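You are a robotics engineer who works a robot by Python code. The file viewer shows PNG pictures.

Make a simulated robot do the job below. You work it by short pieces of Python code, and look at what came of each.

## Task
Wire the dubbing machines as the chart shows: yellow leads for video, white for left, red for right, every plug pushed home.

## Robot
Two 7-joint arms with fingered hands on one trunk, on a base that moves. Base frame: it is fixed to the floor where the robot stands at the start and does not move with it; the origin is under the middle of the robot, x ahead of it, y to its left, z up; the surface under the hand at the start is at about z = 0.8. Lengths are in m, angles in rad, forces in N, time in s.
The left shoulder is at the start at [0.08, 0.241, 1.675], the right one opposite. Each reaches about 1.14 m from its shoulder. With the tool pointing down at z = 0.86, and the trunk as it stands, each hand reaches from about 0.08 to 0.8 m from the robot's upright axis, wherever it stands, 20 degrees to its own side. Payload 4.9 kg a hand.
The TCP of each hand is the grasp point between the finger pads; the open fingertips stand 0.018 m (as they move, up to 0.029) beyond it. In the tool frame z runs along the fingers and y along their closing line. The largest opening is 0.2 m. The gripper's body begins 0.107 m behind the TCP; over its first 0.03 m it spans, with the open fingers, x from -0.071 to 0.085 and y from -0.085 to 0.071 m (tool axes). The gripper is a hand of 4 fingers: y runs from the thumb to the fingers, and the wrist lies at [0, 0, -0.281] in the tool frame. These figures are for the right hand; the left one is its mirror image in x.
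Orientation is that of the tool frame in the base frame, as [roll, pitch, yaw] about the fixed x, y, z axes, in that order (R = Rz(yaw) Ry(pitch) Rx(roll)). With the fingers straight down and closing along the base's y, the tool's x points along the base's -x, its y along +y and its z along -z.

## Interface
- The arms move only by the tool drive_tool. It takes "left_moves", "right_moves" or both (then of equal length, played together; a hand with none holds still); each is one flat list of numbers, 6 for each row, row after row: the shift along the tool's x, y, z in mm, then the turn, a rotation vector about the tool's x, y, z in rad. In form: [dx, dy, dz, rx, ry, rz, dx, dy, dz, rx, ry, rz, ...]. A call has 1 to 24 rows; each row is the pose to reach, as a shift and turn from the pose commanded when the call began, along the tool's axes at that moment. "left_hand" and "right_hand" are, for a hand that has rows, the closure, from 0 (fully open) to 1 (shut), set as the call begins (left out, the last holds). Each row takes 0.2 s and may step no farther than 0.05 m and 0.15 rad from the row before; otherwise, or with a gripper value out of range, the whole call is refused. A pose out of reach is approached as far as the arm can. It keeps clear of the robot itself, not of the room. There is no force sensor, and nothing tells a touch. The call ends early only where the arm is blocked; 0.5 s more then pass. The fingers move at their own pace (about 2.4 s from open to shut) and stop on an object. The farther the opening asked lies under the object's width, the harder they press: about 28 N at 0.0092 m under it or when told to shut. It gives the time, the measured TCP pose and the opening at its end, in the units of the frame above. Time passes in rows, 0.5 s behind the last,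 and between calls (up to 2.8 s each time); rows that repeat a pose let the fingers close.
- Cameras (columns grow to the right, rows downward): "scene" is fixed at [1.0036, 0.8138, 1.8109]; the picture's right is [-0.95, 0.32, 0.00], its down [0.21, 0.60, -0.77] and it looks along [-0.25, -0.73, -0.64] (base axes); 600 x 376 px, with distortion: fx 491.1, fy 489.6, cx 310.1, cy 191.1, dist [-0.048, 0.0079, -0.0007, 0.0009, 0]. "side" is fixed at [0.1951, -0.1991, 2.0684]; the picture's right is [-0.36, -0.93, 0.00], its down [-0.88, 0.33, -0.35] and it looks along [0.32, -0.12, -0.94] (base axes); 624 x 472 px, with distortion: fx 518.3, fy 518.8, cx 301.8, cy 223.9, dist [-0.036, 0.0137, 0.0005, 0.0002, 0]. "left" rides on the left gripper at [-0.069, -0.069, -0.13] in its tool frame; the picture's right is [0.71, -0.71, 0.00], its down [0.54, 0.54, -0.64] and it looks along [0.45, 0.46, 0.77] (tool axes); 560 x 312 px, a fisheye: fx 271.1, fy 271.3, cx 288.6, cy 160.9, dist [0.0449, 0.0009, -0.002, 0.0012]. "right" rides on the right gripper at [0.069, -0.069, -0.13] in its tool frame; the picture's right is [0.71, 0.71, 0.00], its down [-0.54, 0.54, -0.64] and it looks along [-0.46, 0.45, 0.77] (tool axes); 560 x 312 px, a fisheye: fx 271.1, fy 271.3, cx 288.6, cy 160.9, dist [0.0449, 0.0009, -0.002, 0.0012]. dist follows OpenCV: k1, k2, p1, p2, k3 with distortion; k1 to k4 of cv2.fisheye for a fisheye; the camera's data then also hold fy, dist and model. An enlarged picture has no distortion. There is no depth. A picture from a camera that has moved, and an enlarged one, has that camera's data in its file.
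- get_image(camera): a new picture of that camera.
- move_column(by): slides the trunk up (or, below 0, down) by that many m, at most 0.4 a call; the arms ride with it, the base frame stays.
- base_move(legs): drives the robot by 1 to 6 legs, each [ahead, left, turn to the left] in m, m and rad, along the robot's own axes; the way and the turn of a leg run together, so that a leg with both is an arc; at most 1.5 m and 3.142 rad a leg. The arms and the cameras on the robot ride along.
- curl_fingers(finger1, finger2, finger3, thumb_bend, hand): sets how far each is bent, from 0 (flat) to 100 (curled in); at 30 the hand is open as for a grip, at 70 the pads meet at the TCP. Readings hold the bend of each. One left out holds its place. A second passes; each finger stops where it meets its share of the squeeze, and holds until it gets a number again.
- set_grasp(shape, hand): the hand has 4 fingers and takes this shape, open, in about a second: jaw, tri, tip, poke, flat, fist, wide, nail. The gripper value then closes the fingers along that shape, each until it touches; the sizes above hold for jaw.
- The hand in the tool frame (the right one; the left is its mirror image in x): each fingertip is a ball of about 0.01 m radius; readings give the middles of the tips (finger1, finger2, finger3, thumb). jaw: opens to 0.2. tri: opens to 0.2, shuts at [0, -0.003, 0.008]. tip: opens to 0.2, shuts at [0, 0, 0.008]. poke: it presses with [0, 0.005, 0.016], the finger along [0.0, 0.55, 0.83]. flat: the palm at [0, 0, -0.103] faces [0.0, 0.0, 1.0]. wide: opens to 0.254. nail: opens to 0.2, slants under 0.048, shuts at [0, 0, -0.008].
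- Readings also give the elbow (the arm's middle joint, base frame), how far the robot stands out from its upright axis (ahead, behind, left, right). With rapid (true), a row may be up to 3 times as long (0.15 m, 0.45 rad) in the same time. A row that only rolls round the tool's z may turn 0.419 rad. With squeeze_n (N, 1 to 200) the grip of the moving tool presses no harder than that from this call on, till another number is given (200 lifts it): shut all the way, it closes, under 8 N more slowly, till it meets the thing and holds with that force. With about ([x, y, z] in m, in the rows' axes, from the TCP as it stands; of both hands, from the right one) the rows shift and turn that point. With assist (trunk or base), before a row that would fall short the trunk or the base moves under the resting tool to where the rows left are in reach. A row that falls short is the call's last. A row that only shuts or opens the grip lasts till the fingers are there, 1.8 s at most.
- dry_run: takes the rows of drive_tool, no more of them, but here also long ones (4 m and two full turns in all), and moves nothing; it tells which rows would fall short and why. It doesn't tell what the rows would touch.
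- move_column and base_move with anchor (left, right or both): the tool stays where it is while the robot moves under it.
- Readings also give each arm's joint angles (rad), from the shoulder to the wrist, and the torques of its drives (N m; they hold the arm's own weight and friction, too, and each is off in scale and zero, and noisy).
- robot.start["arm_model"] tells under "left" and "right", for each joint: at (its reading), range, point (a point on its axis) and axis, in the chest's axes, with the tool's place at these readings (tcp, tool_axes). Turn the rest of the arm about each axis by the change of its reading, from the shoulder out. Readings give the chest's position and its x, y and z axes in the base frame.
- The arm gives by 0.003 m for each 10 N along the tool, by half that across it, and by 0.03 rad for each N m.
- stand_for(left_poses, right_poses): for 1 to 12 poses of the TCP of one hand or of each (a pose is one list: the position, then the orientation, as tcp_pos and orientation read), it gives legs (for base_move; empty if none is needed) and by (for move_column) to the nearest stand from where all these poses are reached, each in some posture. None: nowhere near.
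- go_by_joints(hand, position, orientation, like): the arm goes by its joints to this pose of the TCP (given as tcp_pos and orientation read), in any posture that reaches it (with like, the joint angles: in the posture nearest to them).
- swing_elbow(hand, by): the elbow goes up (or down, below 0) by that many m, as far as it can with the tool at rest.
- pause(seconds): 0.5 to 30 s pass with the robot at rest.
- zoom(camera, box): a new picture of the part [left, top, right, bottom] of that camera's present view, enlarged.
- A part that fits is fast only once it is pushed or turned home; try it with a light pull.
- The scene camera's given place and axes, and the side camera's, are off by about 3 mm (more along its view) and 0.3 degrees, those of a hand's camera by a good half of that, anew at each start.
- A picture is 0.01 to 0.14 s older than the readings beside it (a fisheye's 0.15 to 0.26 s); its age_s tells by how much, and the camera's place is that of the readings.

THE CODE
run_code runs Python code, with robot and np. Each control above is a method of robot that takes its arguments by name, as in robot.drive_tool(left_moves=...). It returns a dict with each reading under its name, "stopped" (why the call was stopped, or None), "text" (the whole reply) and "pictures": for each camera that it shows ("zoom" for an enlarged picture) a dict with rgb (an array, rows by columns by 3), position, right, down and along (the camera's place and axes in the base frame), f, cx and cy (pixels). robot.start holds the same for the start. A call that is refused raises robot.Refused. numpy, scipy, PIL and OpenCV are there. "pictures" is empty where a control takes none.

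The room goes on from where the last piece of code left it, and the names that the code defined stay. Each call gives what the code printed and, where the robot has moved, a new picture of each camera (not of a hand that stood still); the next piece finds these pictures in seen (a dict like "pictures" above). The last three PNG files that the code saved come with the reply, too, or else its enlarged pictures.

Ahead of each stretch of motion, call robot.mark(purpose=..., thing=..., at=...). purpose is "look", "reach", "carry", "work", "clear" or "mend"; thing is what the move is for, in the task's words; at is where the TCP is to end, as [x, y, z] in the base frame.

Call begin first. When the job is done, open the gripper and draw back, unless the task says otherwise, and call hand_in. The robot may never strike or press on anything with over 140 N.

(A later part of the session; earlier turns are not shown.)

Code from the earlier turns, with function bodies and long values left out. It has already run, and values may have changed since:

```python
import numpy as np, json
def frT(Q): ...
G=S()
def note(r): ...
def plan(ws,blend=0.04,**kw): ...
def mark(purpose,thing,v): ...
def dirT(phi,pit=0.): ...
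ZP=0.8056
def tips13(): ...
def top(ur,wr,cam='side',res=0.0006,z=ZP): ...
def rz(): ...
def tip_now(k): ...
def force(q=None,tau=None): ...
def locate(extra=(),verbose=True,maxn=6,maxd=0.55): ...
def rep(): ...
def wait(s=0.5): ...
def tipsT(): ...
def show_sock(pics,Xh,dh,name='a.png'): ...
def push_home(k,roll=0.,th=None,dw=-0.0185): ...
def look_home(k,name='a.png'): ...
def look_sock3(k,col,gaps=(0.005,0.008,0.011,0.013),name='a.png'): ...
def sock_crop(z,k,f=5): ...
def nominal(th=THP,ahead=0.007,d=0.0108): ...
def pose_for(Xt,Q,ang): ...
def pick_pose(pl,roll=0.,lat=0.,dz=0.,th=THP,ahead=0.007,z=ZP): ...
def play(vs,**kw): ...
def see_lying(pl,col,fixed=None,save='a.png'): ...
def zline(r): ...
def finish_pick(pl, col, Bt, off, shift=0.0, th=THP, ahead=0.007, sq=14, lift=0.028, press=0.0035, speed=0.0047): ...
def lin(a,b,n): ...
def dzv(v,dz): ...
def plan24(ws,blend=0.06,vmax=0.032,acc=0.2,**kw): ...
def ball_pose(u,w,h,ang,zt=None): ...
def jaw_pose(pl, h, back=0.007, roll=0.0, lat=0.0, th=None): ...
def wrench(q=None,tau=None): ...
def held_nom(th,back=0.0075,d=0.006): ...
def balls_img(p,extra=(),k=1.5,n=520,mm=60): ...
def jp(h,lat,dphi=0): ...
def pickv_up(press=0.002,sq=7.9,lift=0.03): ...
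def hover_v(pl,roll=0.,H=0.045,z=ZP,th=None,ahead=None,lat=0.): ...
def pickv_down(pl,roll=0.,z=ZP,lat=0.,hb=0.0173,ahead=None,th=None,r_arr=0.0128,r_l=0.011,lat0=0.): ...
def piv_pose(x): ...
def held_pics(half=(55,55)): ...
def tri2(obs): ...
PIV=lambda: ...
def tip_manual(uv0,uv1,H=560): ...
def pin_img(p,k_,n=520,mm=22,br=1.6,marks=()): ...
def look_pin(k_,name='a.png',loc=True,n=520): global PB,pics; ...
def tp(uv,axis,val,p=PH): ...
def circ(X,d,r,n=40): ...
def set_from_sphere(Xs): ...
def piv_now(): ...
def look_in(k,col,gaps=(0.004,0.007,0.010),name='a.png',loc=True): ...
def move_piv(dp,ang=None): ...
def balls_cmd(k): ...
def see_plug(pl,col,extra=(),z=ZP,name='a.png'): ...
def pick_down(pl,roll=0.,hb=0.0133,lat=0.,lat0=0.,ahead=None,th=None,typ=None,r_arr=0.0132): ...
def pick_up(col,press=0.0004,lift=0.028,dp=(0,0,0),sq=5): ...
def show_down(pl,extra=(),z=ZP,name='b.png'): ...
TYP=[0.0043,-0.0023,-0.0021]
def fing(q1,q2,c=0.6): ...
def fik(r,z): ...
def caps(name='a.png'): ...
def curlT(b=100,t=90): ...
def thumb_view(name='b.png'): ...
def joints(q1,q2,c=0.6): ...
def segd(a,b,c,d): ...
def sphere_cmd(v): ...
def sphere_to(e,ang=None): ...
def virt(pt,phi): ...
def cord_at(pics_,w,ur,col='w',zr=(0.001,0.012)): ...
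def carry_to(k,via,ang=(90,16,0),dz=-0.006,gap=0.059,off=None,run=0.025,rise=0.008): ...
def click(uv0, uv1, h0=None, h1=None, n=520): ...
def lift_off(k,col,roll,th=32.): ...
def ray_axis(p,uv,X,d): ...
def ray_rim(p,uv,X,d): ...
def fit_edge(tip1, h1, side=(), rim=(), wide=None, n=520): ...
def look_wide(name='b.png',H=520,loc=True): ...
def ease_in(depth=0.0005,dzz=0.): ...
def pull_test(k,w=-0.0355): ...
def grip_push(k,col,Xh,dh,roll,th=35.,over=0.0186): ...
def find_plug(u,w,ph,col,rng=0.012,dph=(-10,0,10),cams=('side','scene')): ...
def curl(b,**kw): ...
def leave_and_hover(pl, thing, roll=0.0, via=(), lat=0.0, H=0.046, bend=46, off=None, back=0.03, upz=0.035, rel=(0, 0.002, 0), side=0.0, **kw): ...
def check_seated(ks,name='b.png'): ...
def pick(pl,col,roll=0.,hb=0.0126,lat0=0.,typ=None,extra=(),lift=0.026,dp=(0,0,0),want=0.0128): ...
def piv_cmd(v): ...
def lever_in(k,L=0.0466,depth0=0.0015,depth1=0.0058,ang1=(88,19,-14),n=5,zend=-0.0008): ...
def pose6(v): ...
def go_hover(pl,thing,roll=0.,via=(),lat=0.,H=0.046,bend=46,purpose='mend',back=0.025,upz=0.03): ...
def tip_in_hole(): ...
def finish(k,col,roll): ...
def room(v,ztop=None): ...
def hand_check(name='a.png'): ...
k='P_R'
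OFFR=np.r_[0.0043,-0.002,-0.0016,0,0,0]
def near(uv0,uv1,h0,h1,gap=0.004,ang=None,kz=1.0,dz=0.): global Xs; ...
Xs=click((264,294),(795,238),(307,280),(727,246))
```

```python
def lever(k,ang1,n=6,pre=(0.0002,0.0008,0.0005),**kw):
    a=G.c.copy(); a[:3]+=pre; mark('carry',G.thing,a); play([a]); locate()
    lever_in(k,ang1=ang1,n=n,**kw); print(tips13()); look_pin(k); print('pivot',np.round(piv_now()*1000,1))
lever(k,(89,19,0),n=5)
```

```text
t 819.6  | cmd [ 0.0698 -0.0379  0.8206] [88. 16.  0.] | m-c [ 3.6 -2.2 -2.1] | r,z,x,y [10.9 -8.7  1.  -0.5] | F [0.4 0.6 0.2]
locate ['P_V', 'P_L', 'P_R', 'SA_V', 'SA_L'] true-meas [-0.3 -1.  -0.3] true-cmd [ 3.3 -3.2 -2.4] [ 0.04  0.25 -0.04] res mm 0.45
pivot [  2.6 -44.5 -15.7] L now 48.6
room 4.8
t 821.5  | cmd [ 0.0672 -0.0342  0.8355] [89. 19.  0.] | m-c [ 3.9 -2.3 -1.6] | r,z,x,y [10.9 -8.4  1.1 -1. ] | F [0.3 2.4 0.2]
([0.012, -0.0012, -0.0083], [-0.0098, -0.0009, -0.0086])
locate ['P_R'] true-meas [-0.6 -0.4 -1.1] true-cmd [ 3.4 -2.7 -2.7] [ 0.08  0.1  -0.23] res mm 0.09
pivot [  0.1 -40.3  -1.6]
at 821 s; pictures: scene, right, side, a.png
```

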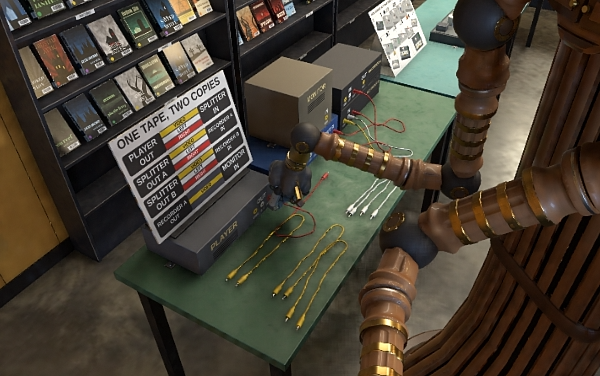

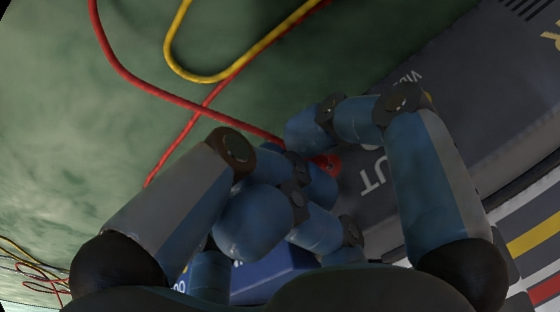

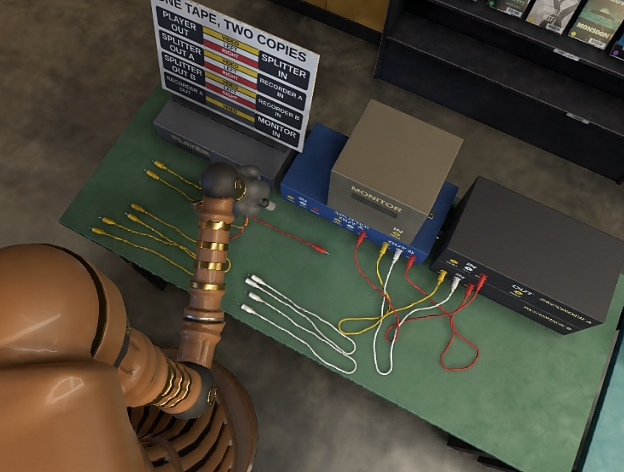

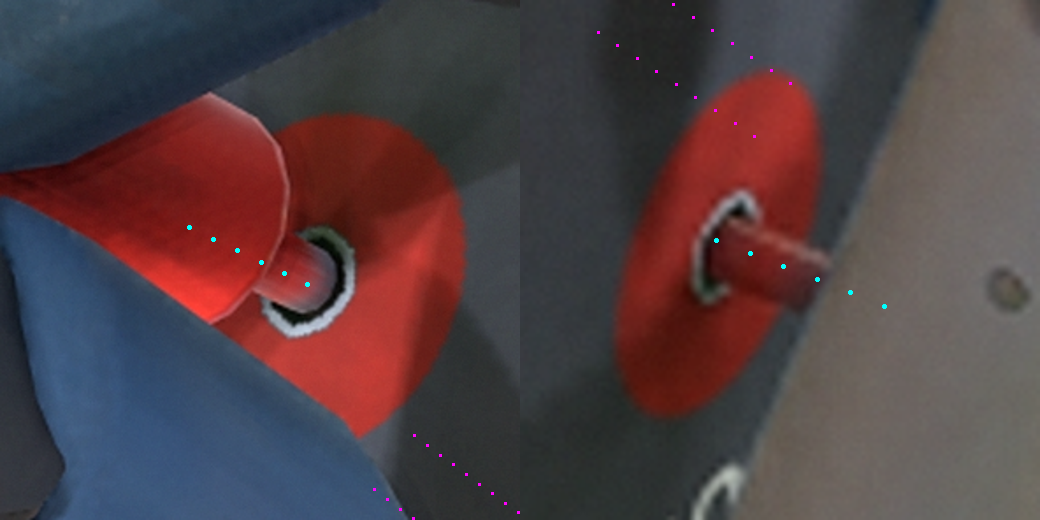

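```python
ok=finish(k,'r',-7); print(ok)
top((-0.32,0.48),(-0.34,0.02),res=0.0007).save('b.png')
```

```text
t 823.3  | cmd [ 0.0665 -0.0411  0.8551] [90. 32. -7.] | m-c [ 3.2 -1.6 -1.1] | r,z,x,y [  9.4 -10.3   0.4  -0.1] | F [ 0.3  1.  -0.9]
curl 65.5 t 824.6  | cmd [ 0.0665 -0.0411  0.8551] [90. 32. -7.] | m-c [ 3.3 -1.6 -1.2] | r,z,x,y [18.3  4.4  0.4  0.4] | F [ 0.4  0.3 -0.1]
[[0.0187, 0.0005, 0.0047], [0.0007, -0.0237, -0.071], [-0.0179, 0.0002, 0.0042], [-0.0003, 0.024, -0.0288]]
locate ['P_V'] true-meas [ 0.3 -0.  -0. ] true-cmd [ 3.7 -1.7 -1.2] [-0.01  0.12 -0.11] res mm 0.02
gap mm 10.9 pitch 6.6 yaw 7.7 score 0.40
relief in tool [ -2.7 -11.   29.4] tips [-0.0005 -0.0473  0.0215]
CHECK
False
at 825 s; pictures: scene, right, side, a.png, c.png, b.png
```

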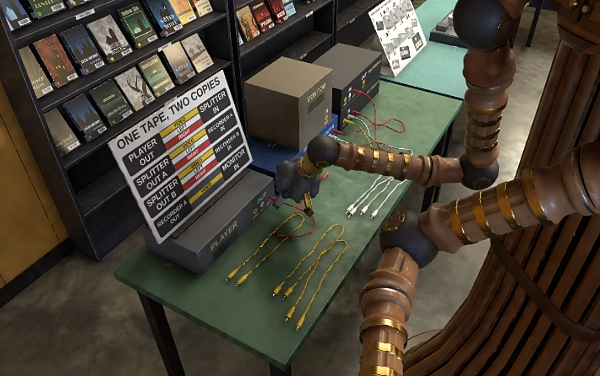

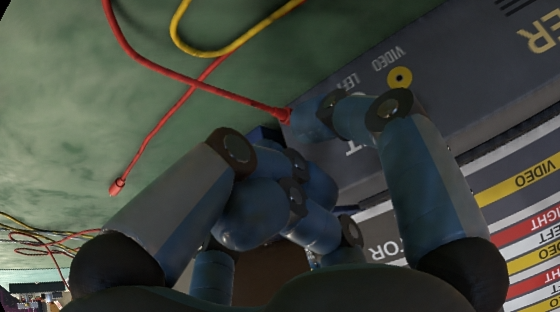

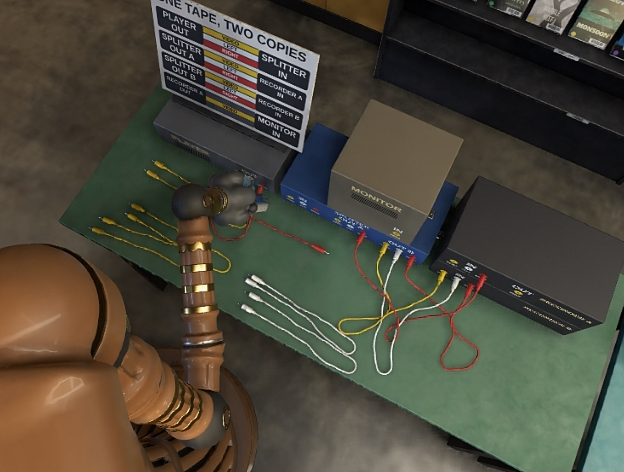

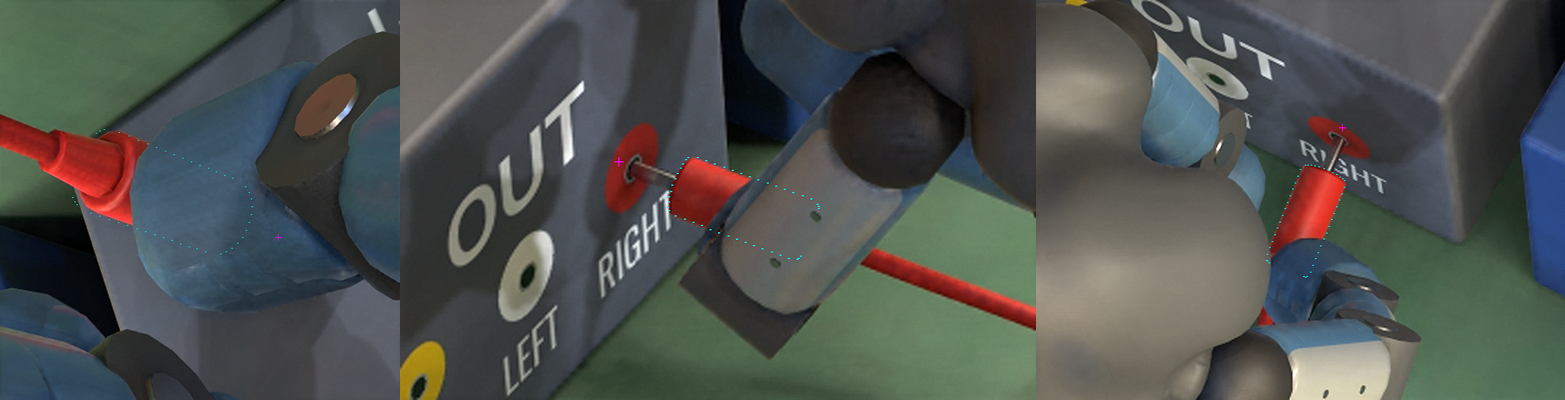

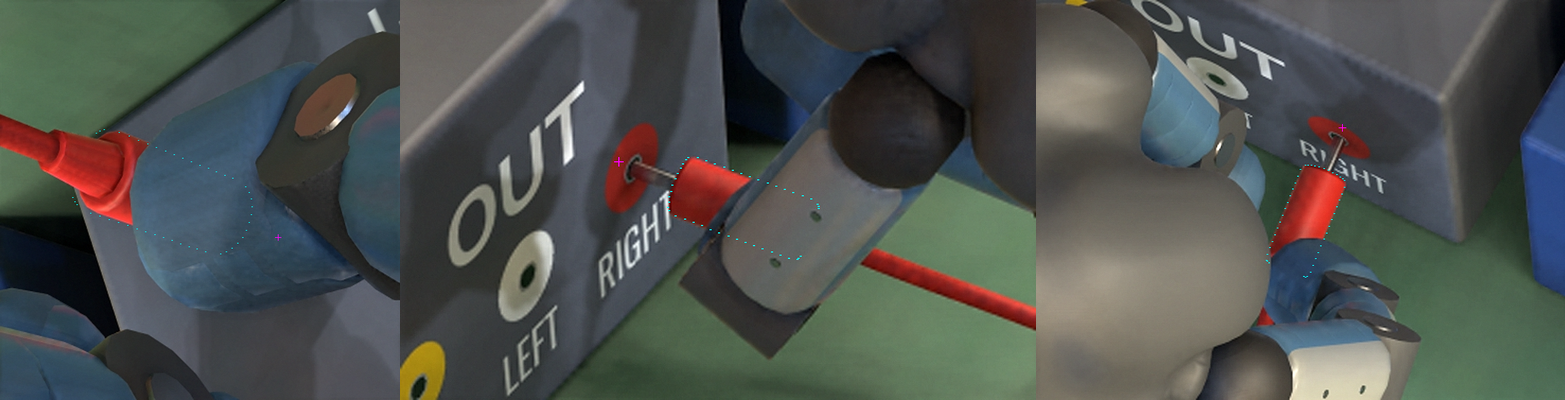

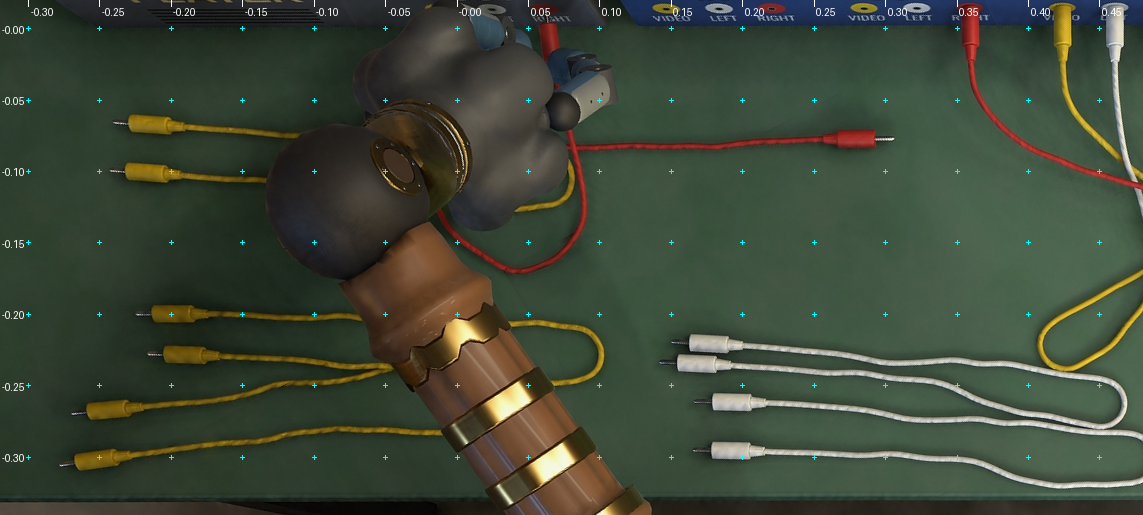

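```python
def finish(k,col,roll):
    Xh,dh=lift_off(k,col,roll); g,pt,yw,sc=G.sock; G.Xh,G.dh=Xh,dh
    if not(9<g<12.3 and 2<pt<14 and (abs(yw)<7 and sc>0.14 or abs(yw)<11 and sc>0.25)): print('CHECK'); return False
    if grip_push(k,col,Xh,dh,roll): pull_test(k,w=-0.0368); return True
    return False
if grip_push(k,'r',G.Xh,G.dh,-7): pull_test(k,w=-0.0368)
R1f=find_plug(0.279,-0.0765,0,'r')
```

```text
grip at [  5.9 -43.4  -5.6]
t 826.3  | cmd [ 0.0721 -0.0387  0.8306] [97.7 37.  -7. ] | m-c [ 4.3 -0.9 -1.5] | r,z,x,y [22.6  7.8  0.   0.1] | F [ 0.3 -0.7  0.8]
locate ['P_R'] true-meas [-1.1  0.1 -0.7] true-cmd [ 3.2 -0.8 -2.2] [ 0.1   0.38 -0.1 ] res mm 0.09
miss [ 0.4 -0.8  1.6]
t 826.9  | cmd [ 0.0724 -0.0393  0.8317] [97.7 37.  -7. ] | m-c [ 2.4 -1.5 -2.1] | r,z,x,y [22.6  7.8  0.   0.1] | F [ 0.3  0.3 -0.2]
locate ['P_R'] true-meas [ 0.4 -0.1  0.1] true-cmd [ 2.9 -1.6 -2. ] [ 0.19  0.39 -0.1 ] res mm 0.03
curl 70 t 828.2  | cmd [ 0.0724 -0.0393  0.8317] [97.7 37.  -7. ] | m-c [ 2.4 -2.2 -2. ] | r,z,x,y [11.   9.7  0.2 -0.5] | F [0.3 1.7 0.8]
curl 100 t 829.1  | cmd [ 0.0724 -0.0393  0.8317] [97.7 37.  -7. ] | m-c [ 2.5 -1.8 -2. ] | r,z,x,y [10.4  8.9 -0.3 -0.2] | F [0.1 1.8 0.3]
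([0.01, -0.0004, 0.0088], [-0.0107, 0.0, 0.009])
t 830.6  | cmd [ 0.0658 -0.0259  0.8399] [90. 35. -7.] | m-c [ 2.5 -5.1 -2.4] | r,z,x,y [10.2  8.7 -0.6 -4.7] | F [0.5 9.8 0.4]
([0.0097, -0.0051, 0.0088], [-0.0108, -0.0043, 0.0085])
locate ['P_V', 'P_R'] true-meas [ 0.4 -0.9 -0.4] true-cmd [ 2.8 -6.  -2.8] [ 0.35 -0.25 -0.03] res mm 0.2
balls [ -0.3 -38.4  -1.5]
t 831.9  | cmd [ 0.0651 -0.014   0.8437] [90. 35. -7.] | m-c [ 3.5 -7.5 -1.8] | r,z,x,y [10.2  9.2 -0.7 -8.8] | F [-0.2 16.7  1.3]
([0.0095, -0.0087, 0.0094], [-0.0109, -0.0089, 0.009])
locate ['P_V', 'P_L', 'P_R', 'SA_L'] true-meas [ 0.1 -0.1  0.2] true-cmd [ 3.6 -7.6 -1.6] [ 0.57 -0.53 -0.57] res mm 0.45
balls [  0.4 -31.1   0.7]
t 833.0  | cmd [ 0.0668 -0.0322  0.8364] [90. 35. -7.] | m-c [ 3.2  0.7 -1.2] | r,z,x,y [10.8  9.  -0.2  2. ] | F [ 0.3 -3.3 -0.3]
([0.0105, 0.0025, 0.009], [-0.011, 0.0014, 0.0091])
[ 0.2793 -0.0768  0.8199] 0.48
at 833 s; pictures: scene, right, side, a.png
```

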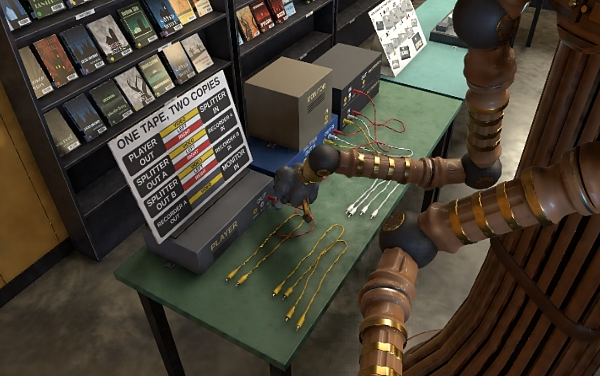

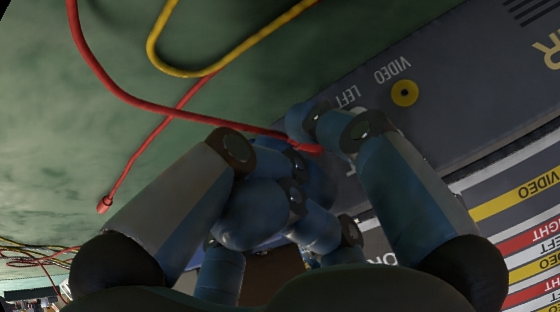

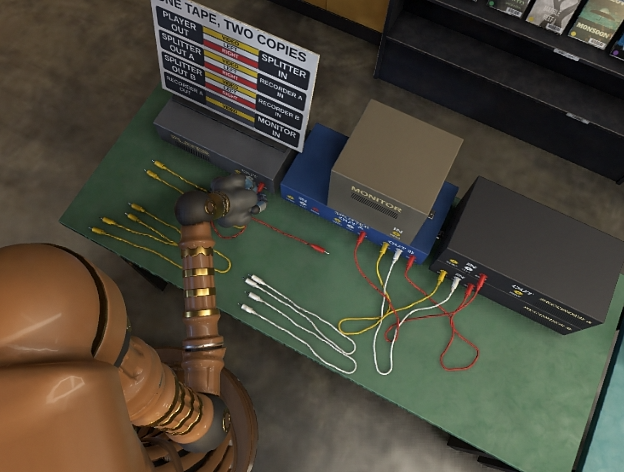

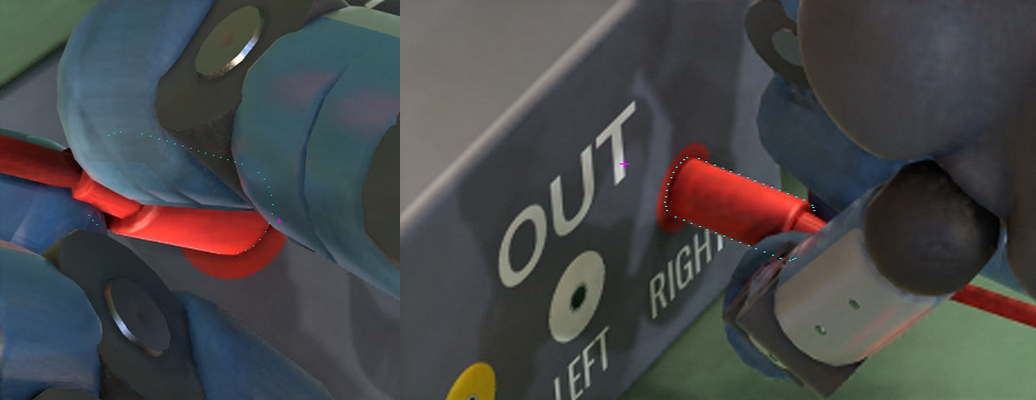

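```python
G.used.add('P_R'); pl=R1f.copy(); OFFP=np.r_[0.004,-0.002,-0.0008,0,0,0]
if leave_and_hover(pl,'red lead, second plug',roll=8.,lat=-0.026,via=[[0.15,-0.135,0.885,45,12,4],[0.235,-0.115,0.858,8,4,8]],rel=(0.0,0.0025,0.0)):
    pl2=see_plug(pl,'r')
    if np.linalg.norm(pl2[:2]-pl[:2])>0.003 or np.linalg.norm((G.t-G.m)[:3])>0.003: wait(0.5); pl2=see_plug(pl,'r')
    pl=pl2
check_seated(['P_R','P_L'])
```

```text
t 833.5  | cmd [ 0.0668 -0.0297  0.8364] [90. 35. -7.] | m-c [ 3.4 -1.4 -1.1] | r,z,x,y [10.5  9.2 -0.5  0.8] | F [ 0.9 -1.3 -0.4]
curl 46 t 834.4  | cmd [ 0.0668 -0.0297  0.8364] [90. 35. -7.] | m-c [ 4.  -3.  -1.4] | r,z,x,y [14.2  9.  -0.7  1.2] | F [ 0.4  0.4 -0.1]
t 835.7  | cmd [ 0.0668 -0.0622  0.8714] [90. 35. -7.] | m-c [ 3.7 -1.5 -2.1] | r,z,x,y [19.2  9.4 -0.9  0.6] | F [ 0.2 -0.5  0.5]
16 rows
every row is in reach
t 839.3  | cmd [ 0.2552 -0.1013  0.8371] [0.8 2.  8. ] | m-c [ 2.7 -0.7 -2.1] | r,z,x,y [69.5  8.  -0.4  0.5] | F [ 0.6  0.5 -1.2]
[[0.0691, 0.0005, 0.0078], [0.0, -0.0258, -0.0714], [-0.0699, 0.0006, 0.0082], [-0.0003, 0.0232, -0.0246]] [0.419, -0.211, 0.597, 2.089, 0.112, -1.761, 1.433]
locate [] true-meas [0. 0. 0.] true-cmd [ 2.7 -0.7 -2.1] [0.42 0.04 0.19] res mm None
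hand cam [ 0.2783 -0.0756  1.0561] 0.72 vs given [-0.9  1.2  0.2]
two cams [ 0.2795 -0.0759  0.8035] [1.8 5.7] [(np.float32(0.72), np.float32(0.35)), (np.float32(0.24), np.float32(0.17))]
at 839 s; pictures: scene, right, side, a.png, b.png
```

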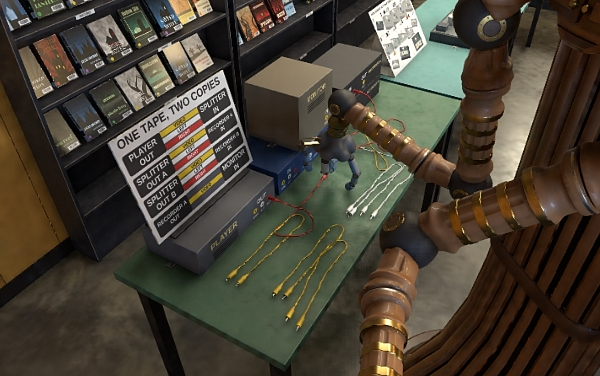

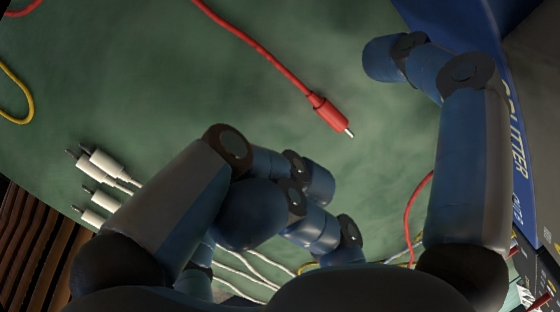

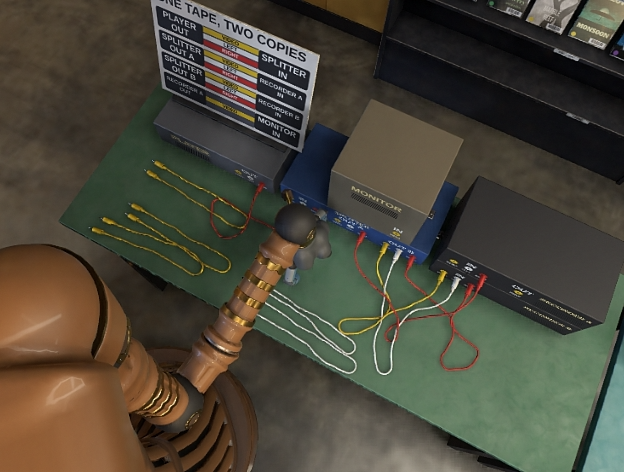

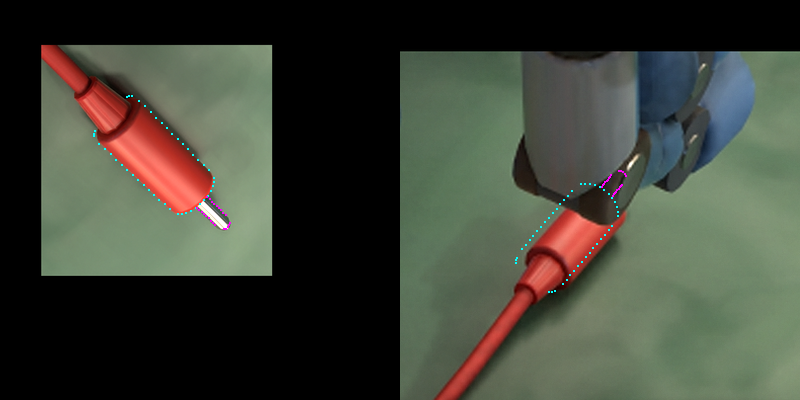

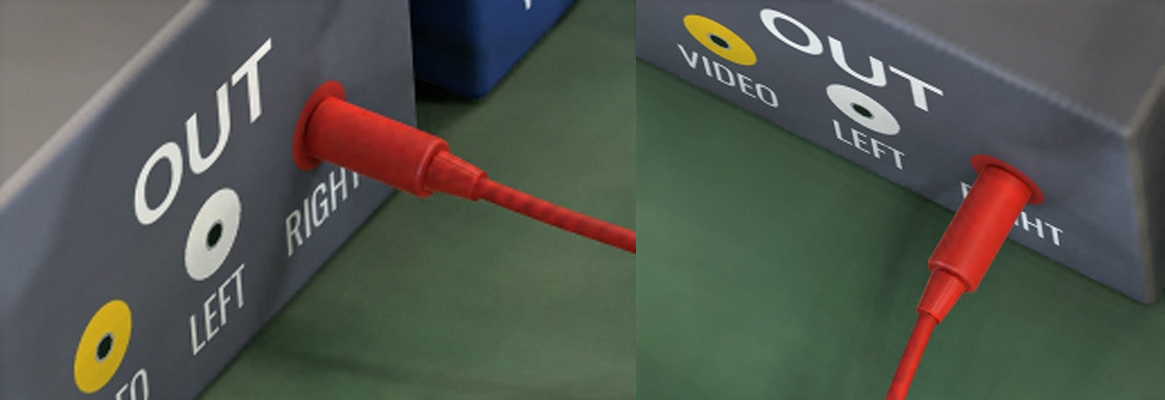

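```python
def pick(pl,col,roll=0.,hb=0.0122,lat0=0.,typ=None,extra=(),lift=0.028,dp=(0,0,0),want=0.0123):
    pick_down(pl,roll=roll,hb=hb,lat0=lat0,typ=TYP if typ is None else typ)
    locate(extra=extra); b=np.mean(tipsT(),0); rf=G.tR.T@(frT([pl[0],pl[1],ZP])-dirT(pl[2])*0.013-G.tP)
    fin=b[2]+(rz()[1]+0.0105); press=float(np.clip(fin-want,-0.0005,0.002))
    if force()[2]<-1.5: press=min(press,0.0002)
    print('balls z %.1f final %.1f press %.1f rear face'%(b[2]*1000,fin*1000,press*1000),np.round(rf*1000,1))
    if rz()[0]>0.0145 or not(0.005<rf[1]<0.0108): print('STOP'); show_down(pl); return False
    P_=dzv(G.c,-press); play([P_],squeeze_n=5); curl(100); fz=force()[2]
    Lf=dzv(P_,lift); Lf[:3]+=dp; mark('carry',G.thing,Lf)
    play([P_+(Lf-P_)*x for x in (0.1,0.3,0.55,0.8,1)]); print(G.r['right_fingertips'])
    if fz<-2.5 and rz()[0]>0.0108:
        f='finger1' if tips13()[0][0]>-tips13()[1][0] else 'finger3'
        r=robot.curl_fingers(hand='right',**{f:100}); note(r); rep()
    G.xm=rz()[2]; G.zp=rz()[1]+0.0075
    G.x=np.array([0,2,0,0,0]); G.Xt,G.dt=piv_pose(G.x)
    return 0.0095<rz()[0]<0.0113
k='SI_R'; OFFR=np.r_[0.0036,-0.002,-0.0016,0,0,0]
if pick(pl,'r',roll=8.,lat0=-0.026,typ=[0.0031,-0.0012,-0.0003],dp=(0,-0.004,0)):
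    if carry_to(k,[[0.252,-0.10,0.862,35,5,5],[0.225,-0.155,0.866,78,10,2],[0.216,-0.13,0.852,90,15,0]],ang=(90,16,0),dz=-0.011,gap=0.058):
        look_wide(); look_pin(k,loc=False); tip_now(k)
else: look_wide()
```

```text
t 840.0  | cmd [ 0.2554 -0.1013  0.8347] [1.1 2.  8. ] | m-c [ 3.1 -0.7 -2.9] | r,z,x,y [69.5  8.  -0.4  0.5] | F [ 0.2 -0.2  0. ]
curl 100 t 841.3  | cmd [ 0.2554 -0.1013  0.8347] [1.1 2.  8. ] | m-c [ 3.1 -0.8 -2.7] | r,z,x,y [52.2  6.5 -0.6  0.4] | F [ 0.3  0.  -0.5]
t 843.0  | cmd [ 0.255  -0.0753  0.8207] [1.1 2.  8. ] | m-c [ 3.9 -1.5 -2. ] | r,z,x,y [27.  -3.7 -0.3  0. ] | F [ 0.1  0.1 -0.1]
t 846.3  | cmd [ 0.255  -0.0753  0.8035] [1.1 2.  8. ] | m-c [ 4.  -1.2 -1.3] | r,z,x,y [ 11.2 -12.5   0.    0.4] | F [ 0.  -0.2  0.4]
locate [] true-meas [0. 0. 0.] true-cmd [ 4.  -1.2 -1.3] [0.24 0.04 0.31] res mm None
balls z 15.0 final 13.0 press 0.7 rear face [ 1.   6.5 -3.1]
t 847.1  | cmd [ 0.255  -0.0753  0.8028] [1.1 2.  8. ] | m-c [ 3.  -0.4 -2.1] | r,z,x,y [ 11.  -11.5   0.3   0.3] | F [ 0.1 -0.1 -0.5]
curl 100 t 848.1  | cmd [ 0.255  -0.0753  0.8028] [1.1 2.  8. ] | m-c [ 3.  -0.4 -2.1] | r,z,x,y [ 11.  -11.5   0.3   0.3] | F [ 0.3 -0.   0.3]
t 849.6  | cmd [ 0.255  -0.0793  0.8308] [1.1 2.  8. ] | m-c [ 2.2 -0.5 -2.1] | r,z,x,y [ 11.  -11.5   0.3   0.3] | F [ 0.7 -0.3  0.1]
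[[0.0113, 0.0006, -0.0124], [-0.0006, -0.02, -0.0757], [-0.0106, 0.0, -0.0106], [-0.0003, 0.0258, -0.0303]]
19 rows
every row is in reach
t 853.8  | cmd [ 0.2218 -0.0515  0.8223] [90. 16.  0.] | m-c [ 3.6 -0.1 -1.8] | r,z,x,y [ 11.  -11.5   0.3   0.3] | F [0.5 0.2 0.3]
([0.0113, 0.0006, -0.0124], [-0.0106, 0.0, -0.0106]) [0.098, -0.253, 0.787, 2.03, 0.178, -1.564, 0.023]
locate ['SI_L', 'SI_R'] true-meas [ 0.5 -0.3 -1.2] true-cmd [ 4.1 -0.4 -3. ] [ 0.28 -0.05 -0.06] res mm 0.2
tip-socket mm [  0.3 -10.7   2.4] [90.3 17.9]
at 854 s; pictures: scene, right, side, b.png, a.png
```

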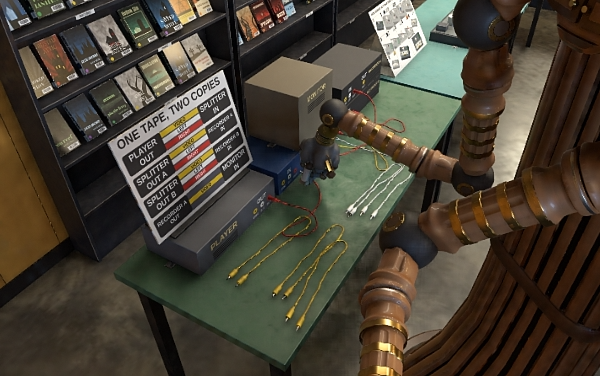

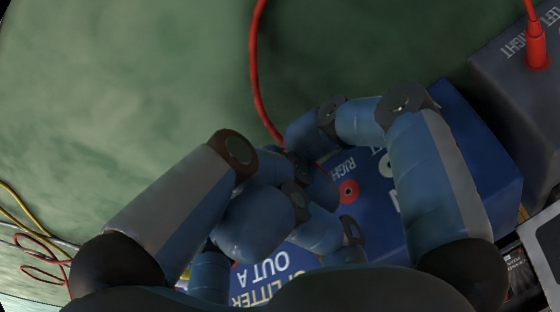

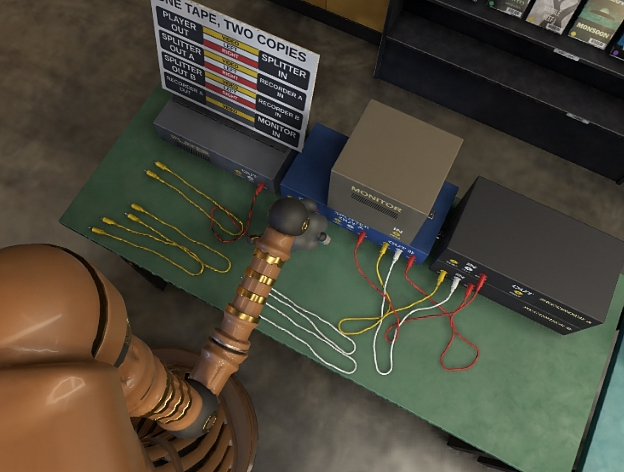

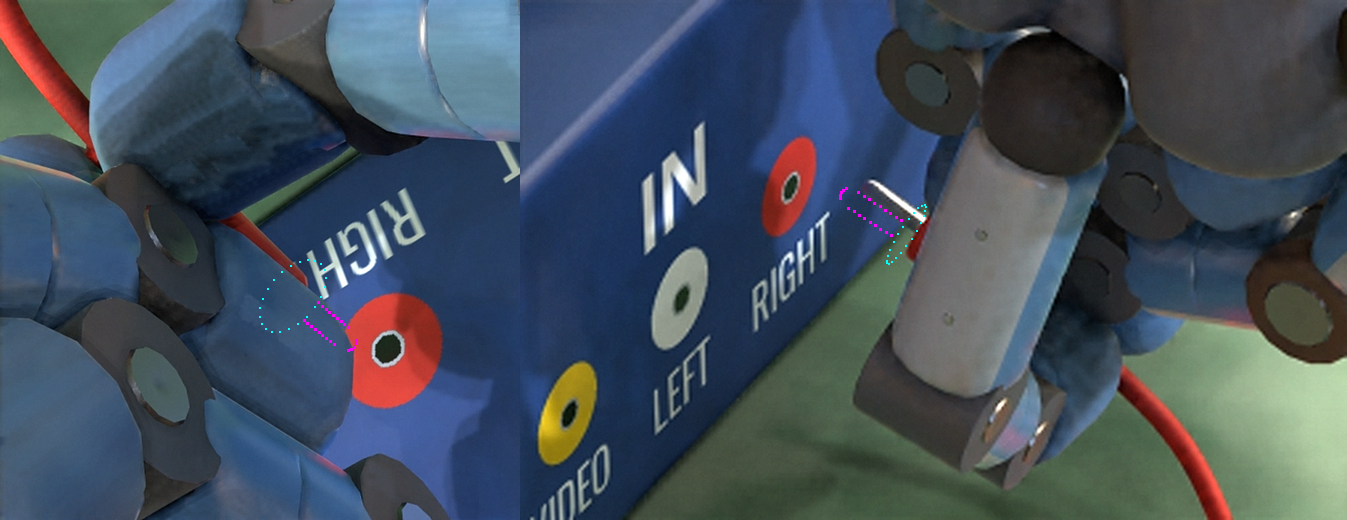

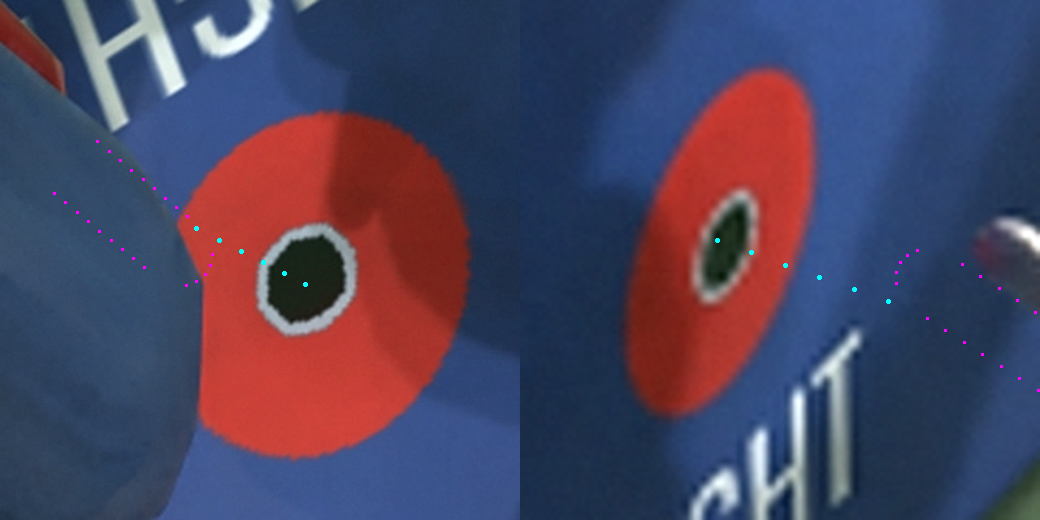

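```python
fit_edge((1006,248),(726,246),side=[(243,215),(265,235),(290,259)],rim=[(305,276),(306,283)])
v=sphere_to([0.0,-0.0058,0.001],[84,17,2]); print(np.round(piv_cmd(v)*1000,1),room(v))
mark('carry',G.thing,v); play(plan([v],vmax=0.006,wmax=0.06))
look_wide(); look_pin(k,loc=False); tip_now(k)
```

```text
fit [-1.6  4.5 -3.1 -0.4 -0. ] res [ 0.   0.3 -0.8  0.3  0.8  0.1  0.6] sphere-socket [  3.1 -14.5   3.3] world [87.  20.4]
[ -7.5 -46.9 -15.3] [10.4 23.1]
t 855.6  | cmd [ 0.2138 -0.0419  0.8194] [84. 17.  2.] | m-c [ 3.2 -1.8 -1.6] | r,z,x,y [ 11.  -11.5   0.3   0.3] | F [ 0.4 -0.1 -0.4]
locate ['SI_L', 'SI_R'] true-meas [ 0.1  0.3 -0.2] true-cmd [ 3.3 -1.5 -1.8] [-0.07 -0.01 -0.17] res mm 0.18
tip-socket mm [-0.3 -5.5  2.8] [79.9 21.3]
at 856 s; pictures: scene, right, side, b.png, a.png
```

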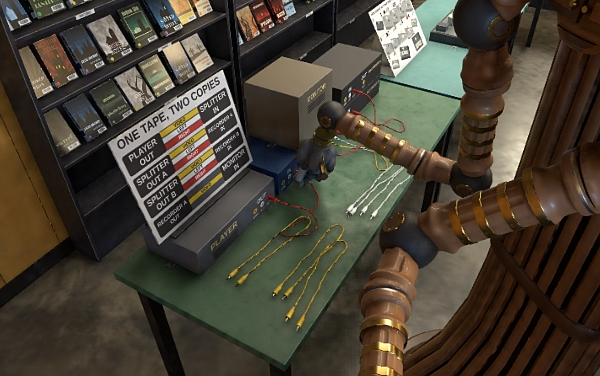

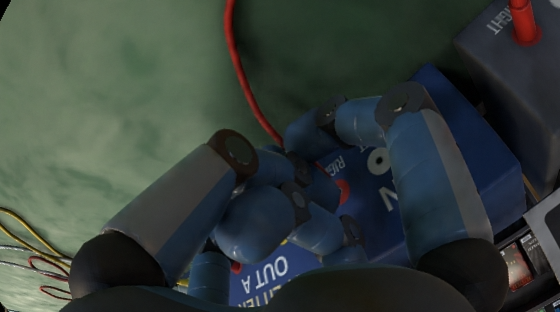

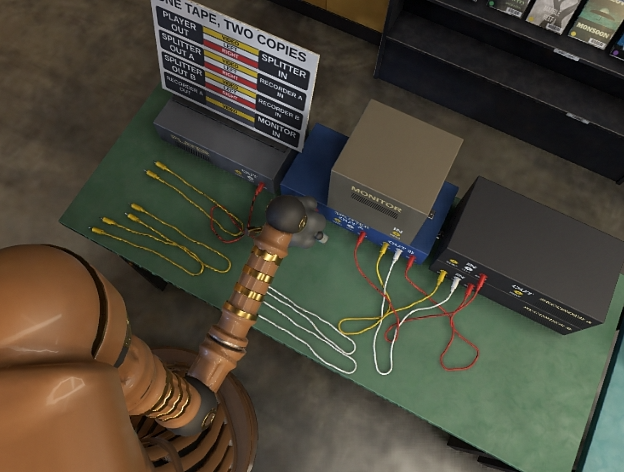

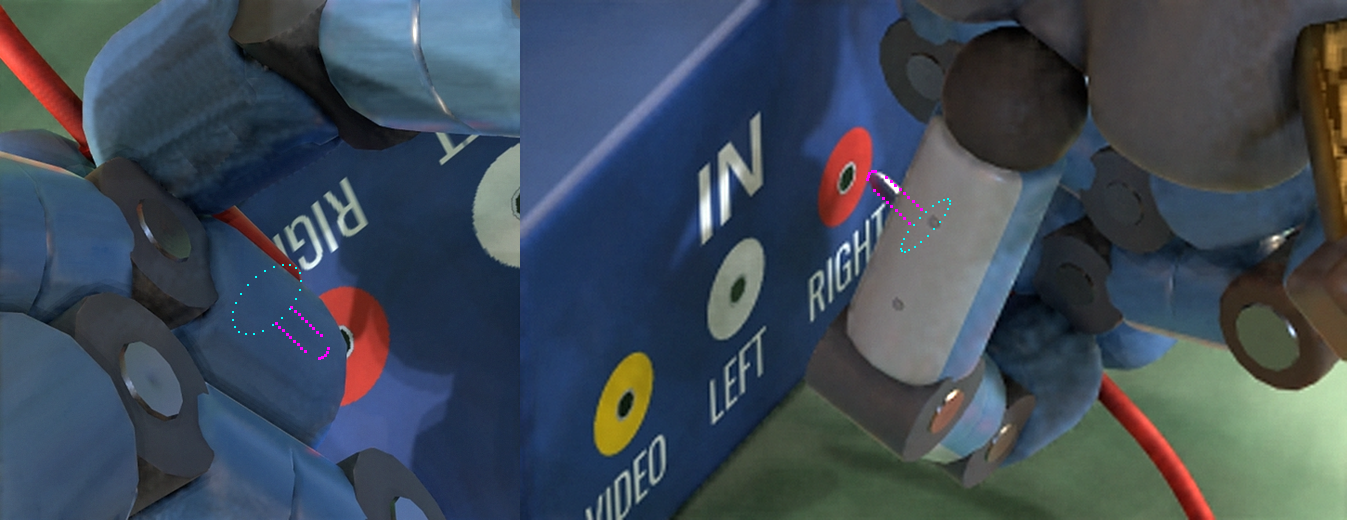

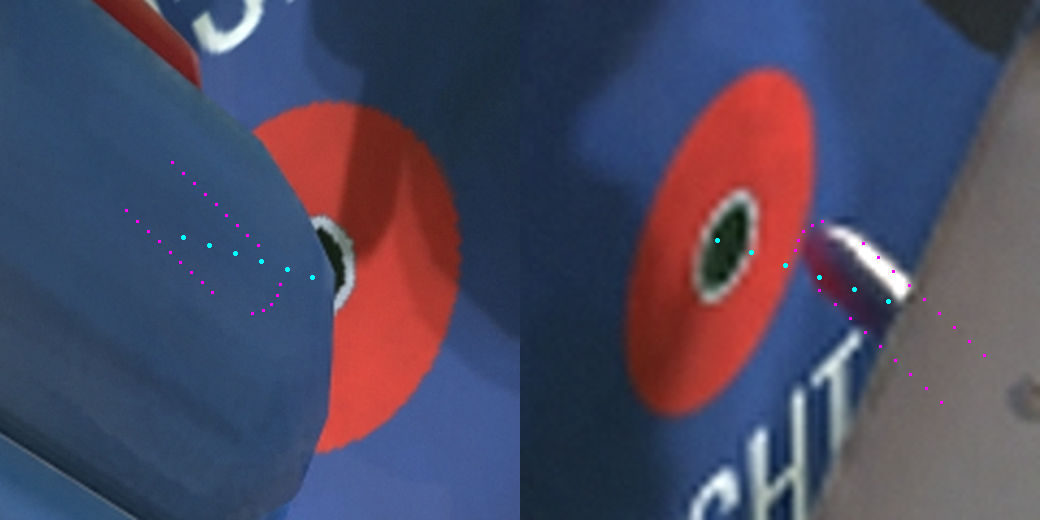

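```python
fit_edge((833,254),(726,246),side=[(238,208),(260,230),(285,253)],rim=[(297,266),(299,277)])
v=sphere_to([0.0,-0.003,0.0],[90,16,-1]); print(np.round(piv_cmd(v)*1000,1),room(v))
mark('carry',G.thing,v); play(plan([v],vmax=0.004,wmax=0.06))
look_wide(); look_pin(k,loc=False); tip_now(k)
```

```text
fit [-1.4  5.3 -3.2 -0.2  0.6] res [ 0.3  1.1 -0.3 -0.2  1.3  0.6  1.6] sphere-socket [-0.7 -6.8  2.3] world [79.7 22.1]
[ -2.5 -45.1 -15.8] [ 6.3 23.4]
t 857.2  | cmd [ 0.2197 -0.0391  0.8177] [90. 16. -1.] | m-c [ 3.6 -0.7 -0.6] | r,z,x,y [ 11.  -11.5   0.3   0.3] | F [ 0.2 -0.1 -0.5]
locate ['SI_L', 'SI_R'] true-meas [ 0.1 -0.  -0.9] true-cmd [ 3.7 -0.8 -1.5] [0.17 0.24 0.02] res mm 0.17
tip-socket mm [ 0.4 -0.9  1.1] [87.1 21.5]
at 857 s; pictures: scene, right, side, b.png, a.png
```

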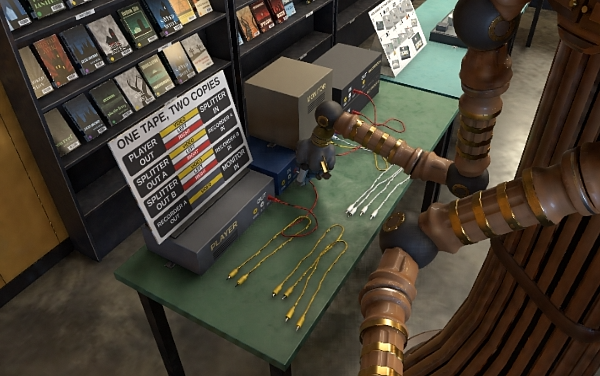

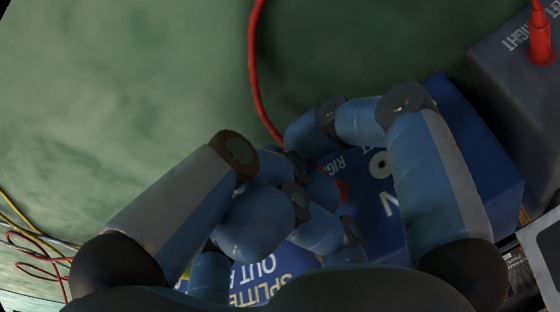

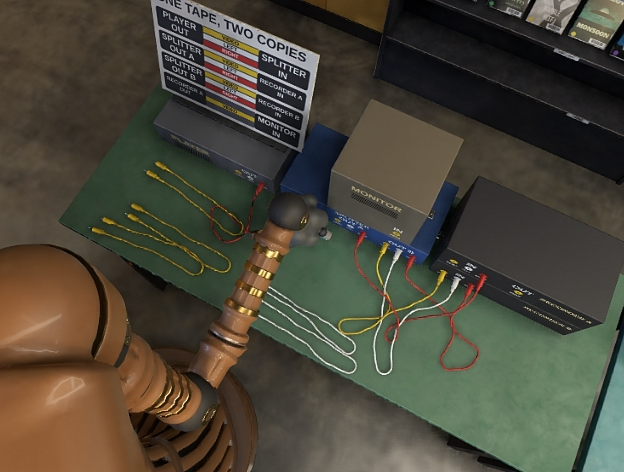

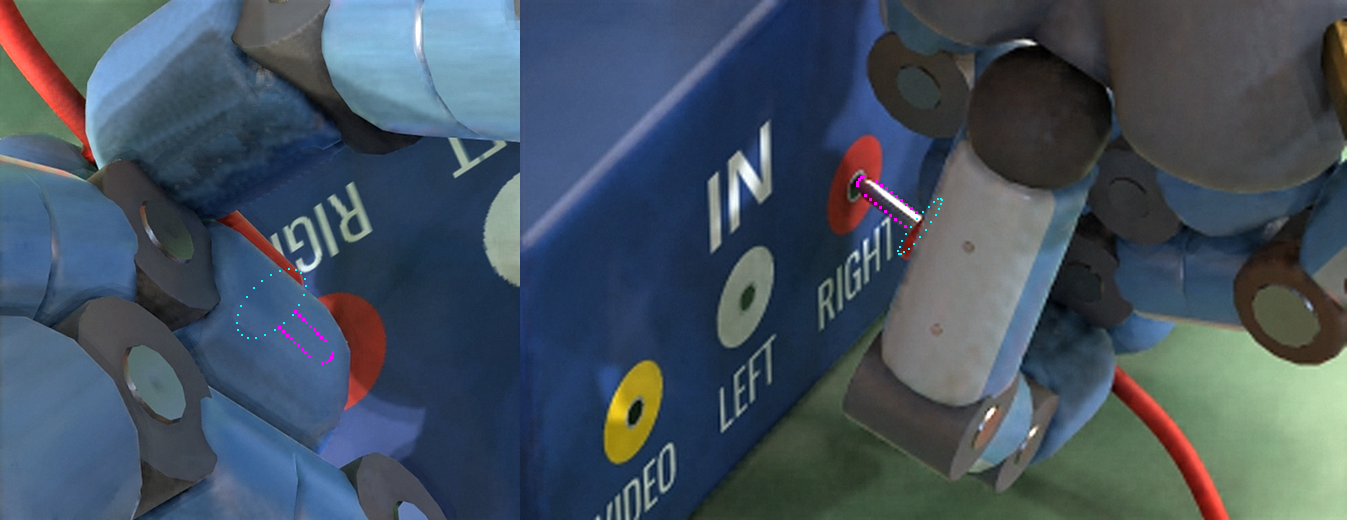

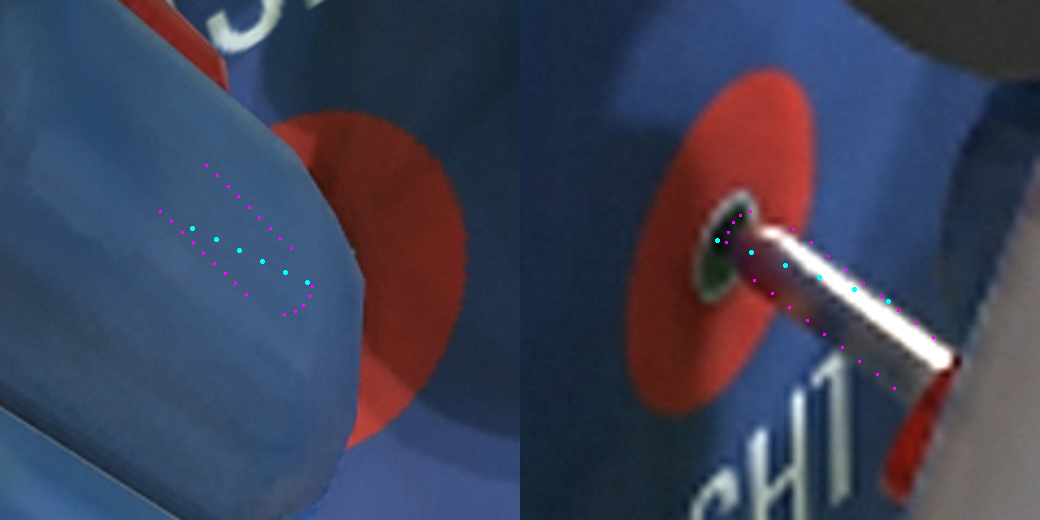

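```python
fit_edge((762,254),(726,246),side=[(243,213),(264,234),(289,258)],rim=[(300,270),(302,281)])
G.e_s=0.5*G.e_s+0.5*np.array([0.0002,-0.002,0.0003])
ease_in(0.0004,dzz=0.0002); print(room(G.c)); look_pin(k); tip_now(k)
```

```text
fit [-1.   3.5 -4.1 -0.   0.6] res [ 0.2  0.8 -0.2  0.   1.   0.3  1.2] sphere-socket [ 0.8 -1.6 -0.7] world [86.1 19.8]
t 858.2  | cmd [ 0.2192 -0.0368  0.8181] [90. 16. -1.] | m-c [ 3.4 -0.6  0. ] | r,z,x,y [ 11.  -11.5   0.3   0.3] | F [ 0.5 -0.1 -0.2]
[ 3.9 24.2]
locate ['SI_L', 'SI_R'] true-meas [ 0.9 -0.7 -2.9] true-cmd [ 4.3 -1.2 -2.9] [0.05 0.23 0.02] res mm 0.26
tip-socket mm [ 1.1  1.6 -1.1] [86.  19.8]
at 858 s; pictures: scene, side, a.png
```

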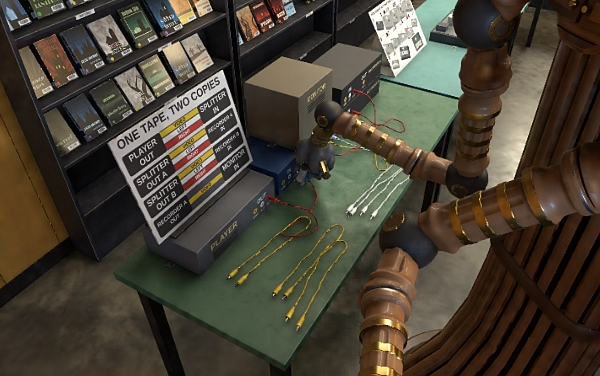

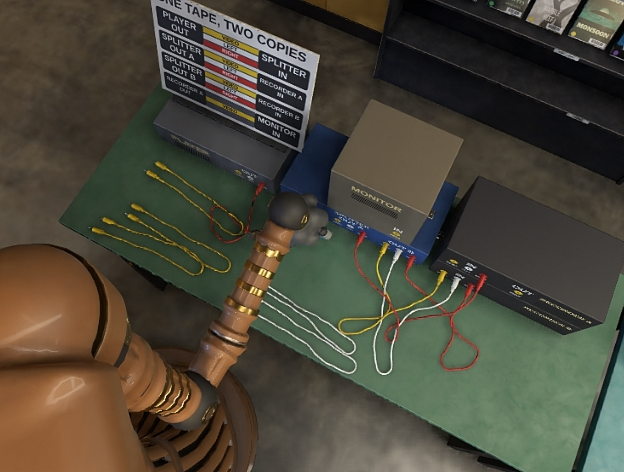

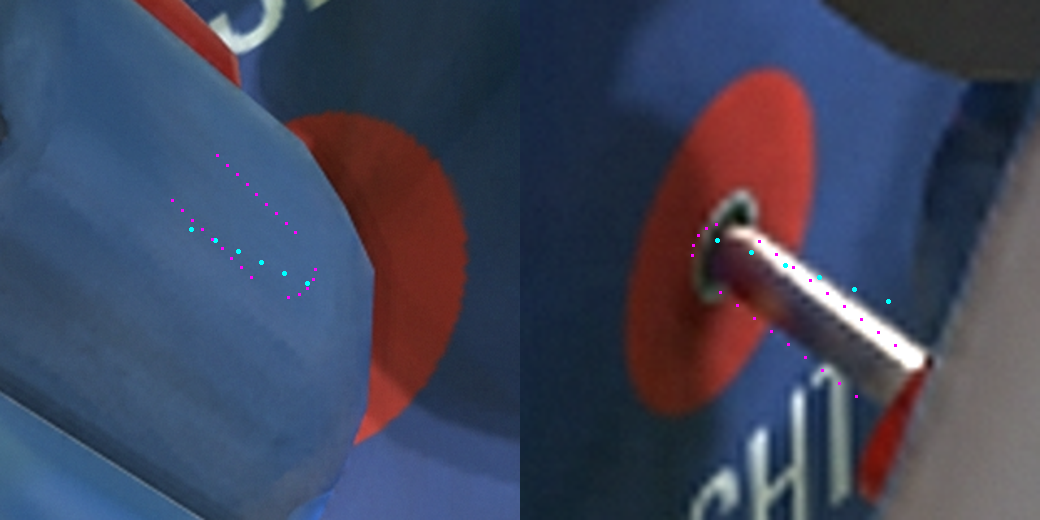

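```python
import inspect
look_pin(k,loc=False)
```

```text
at 858 s; pictures: a.png
```

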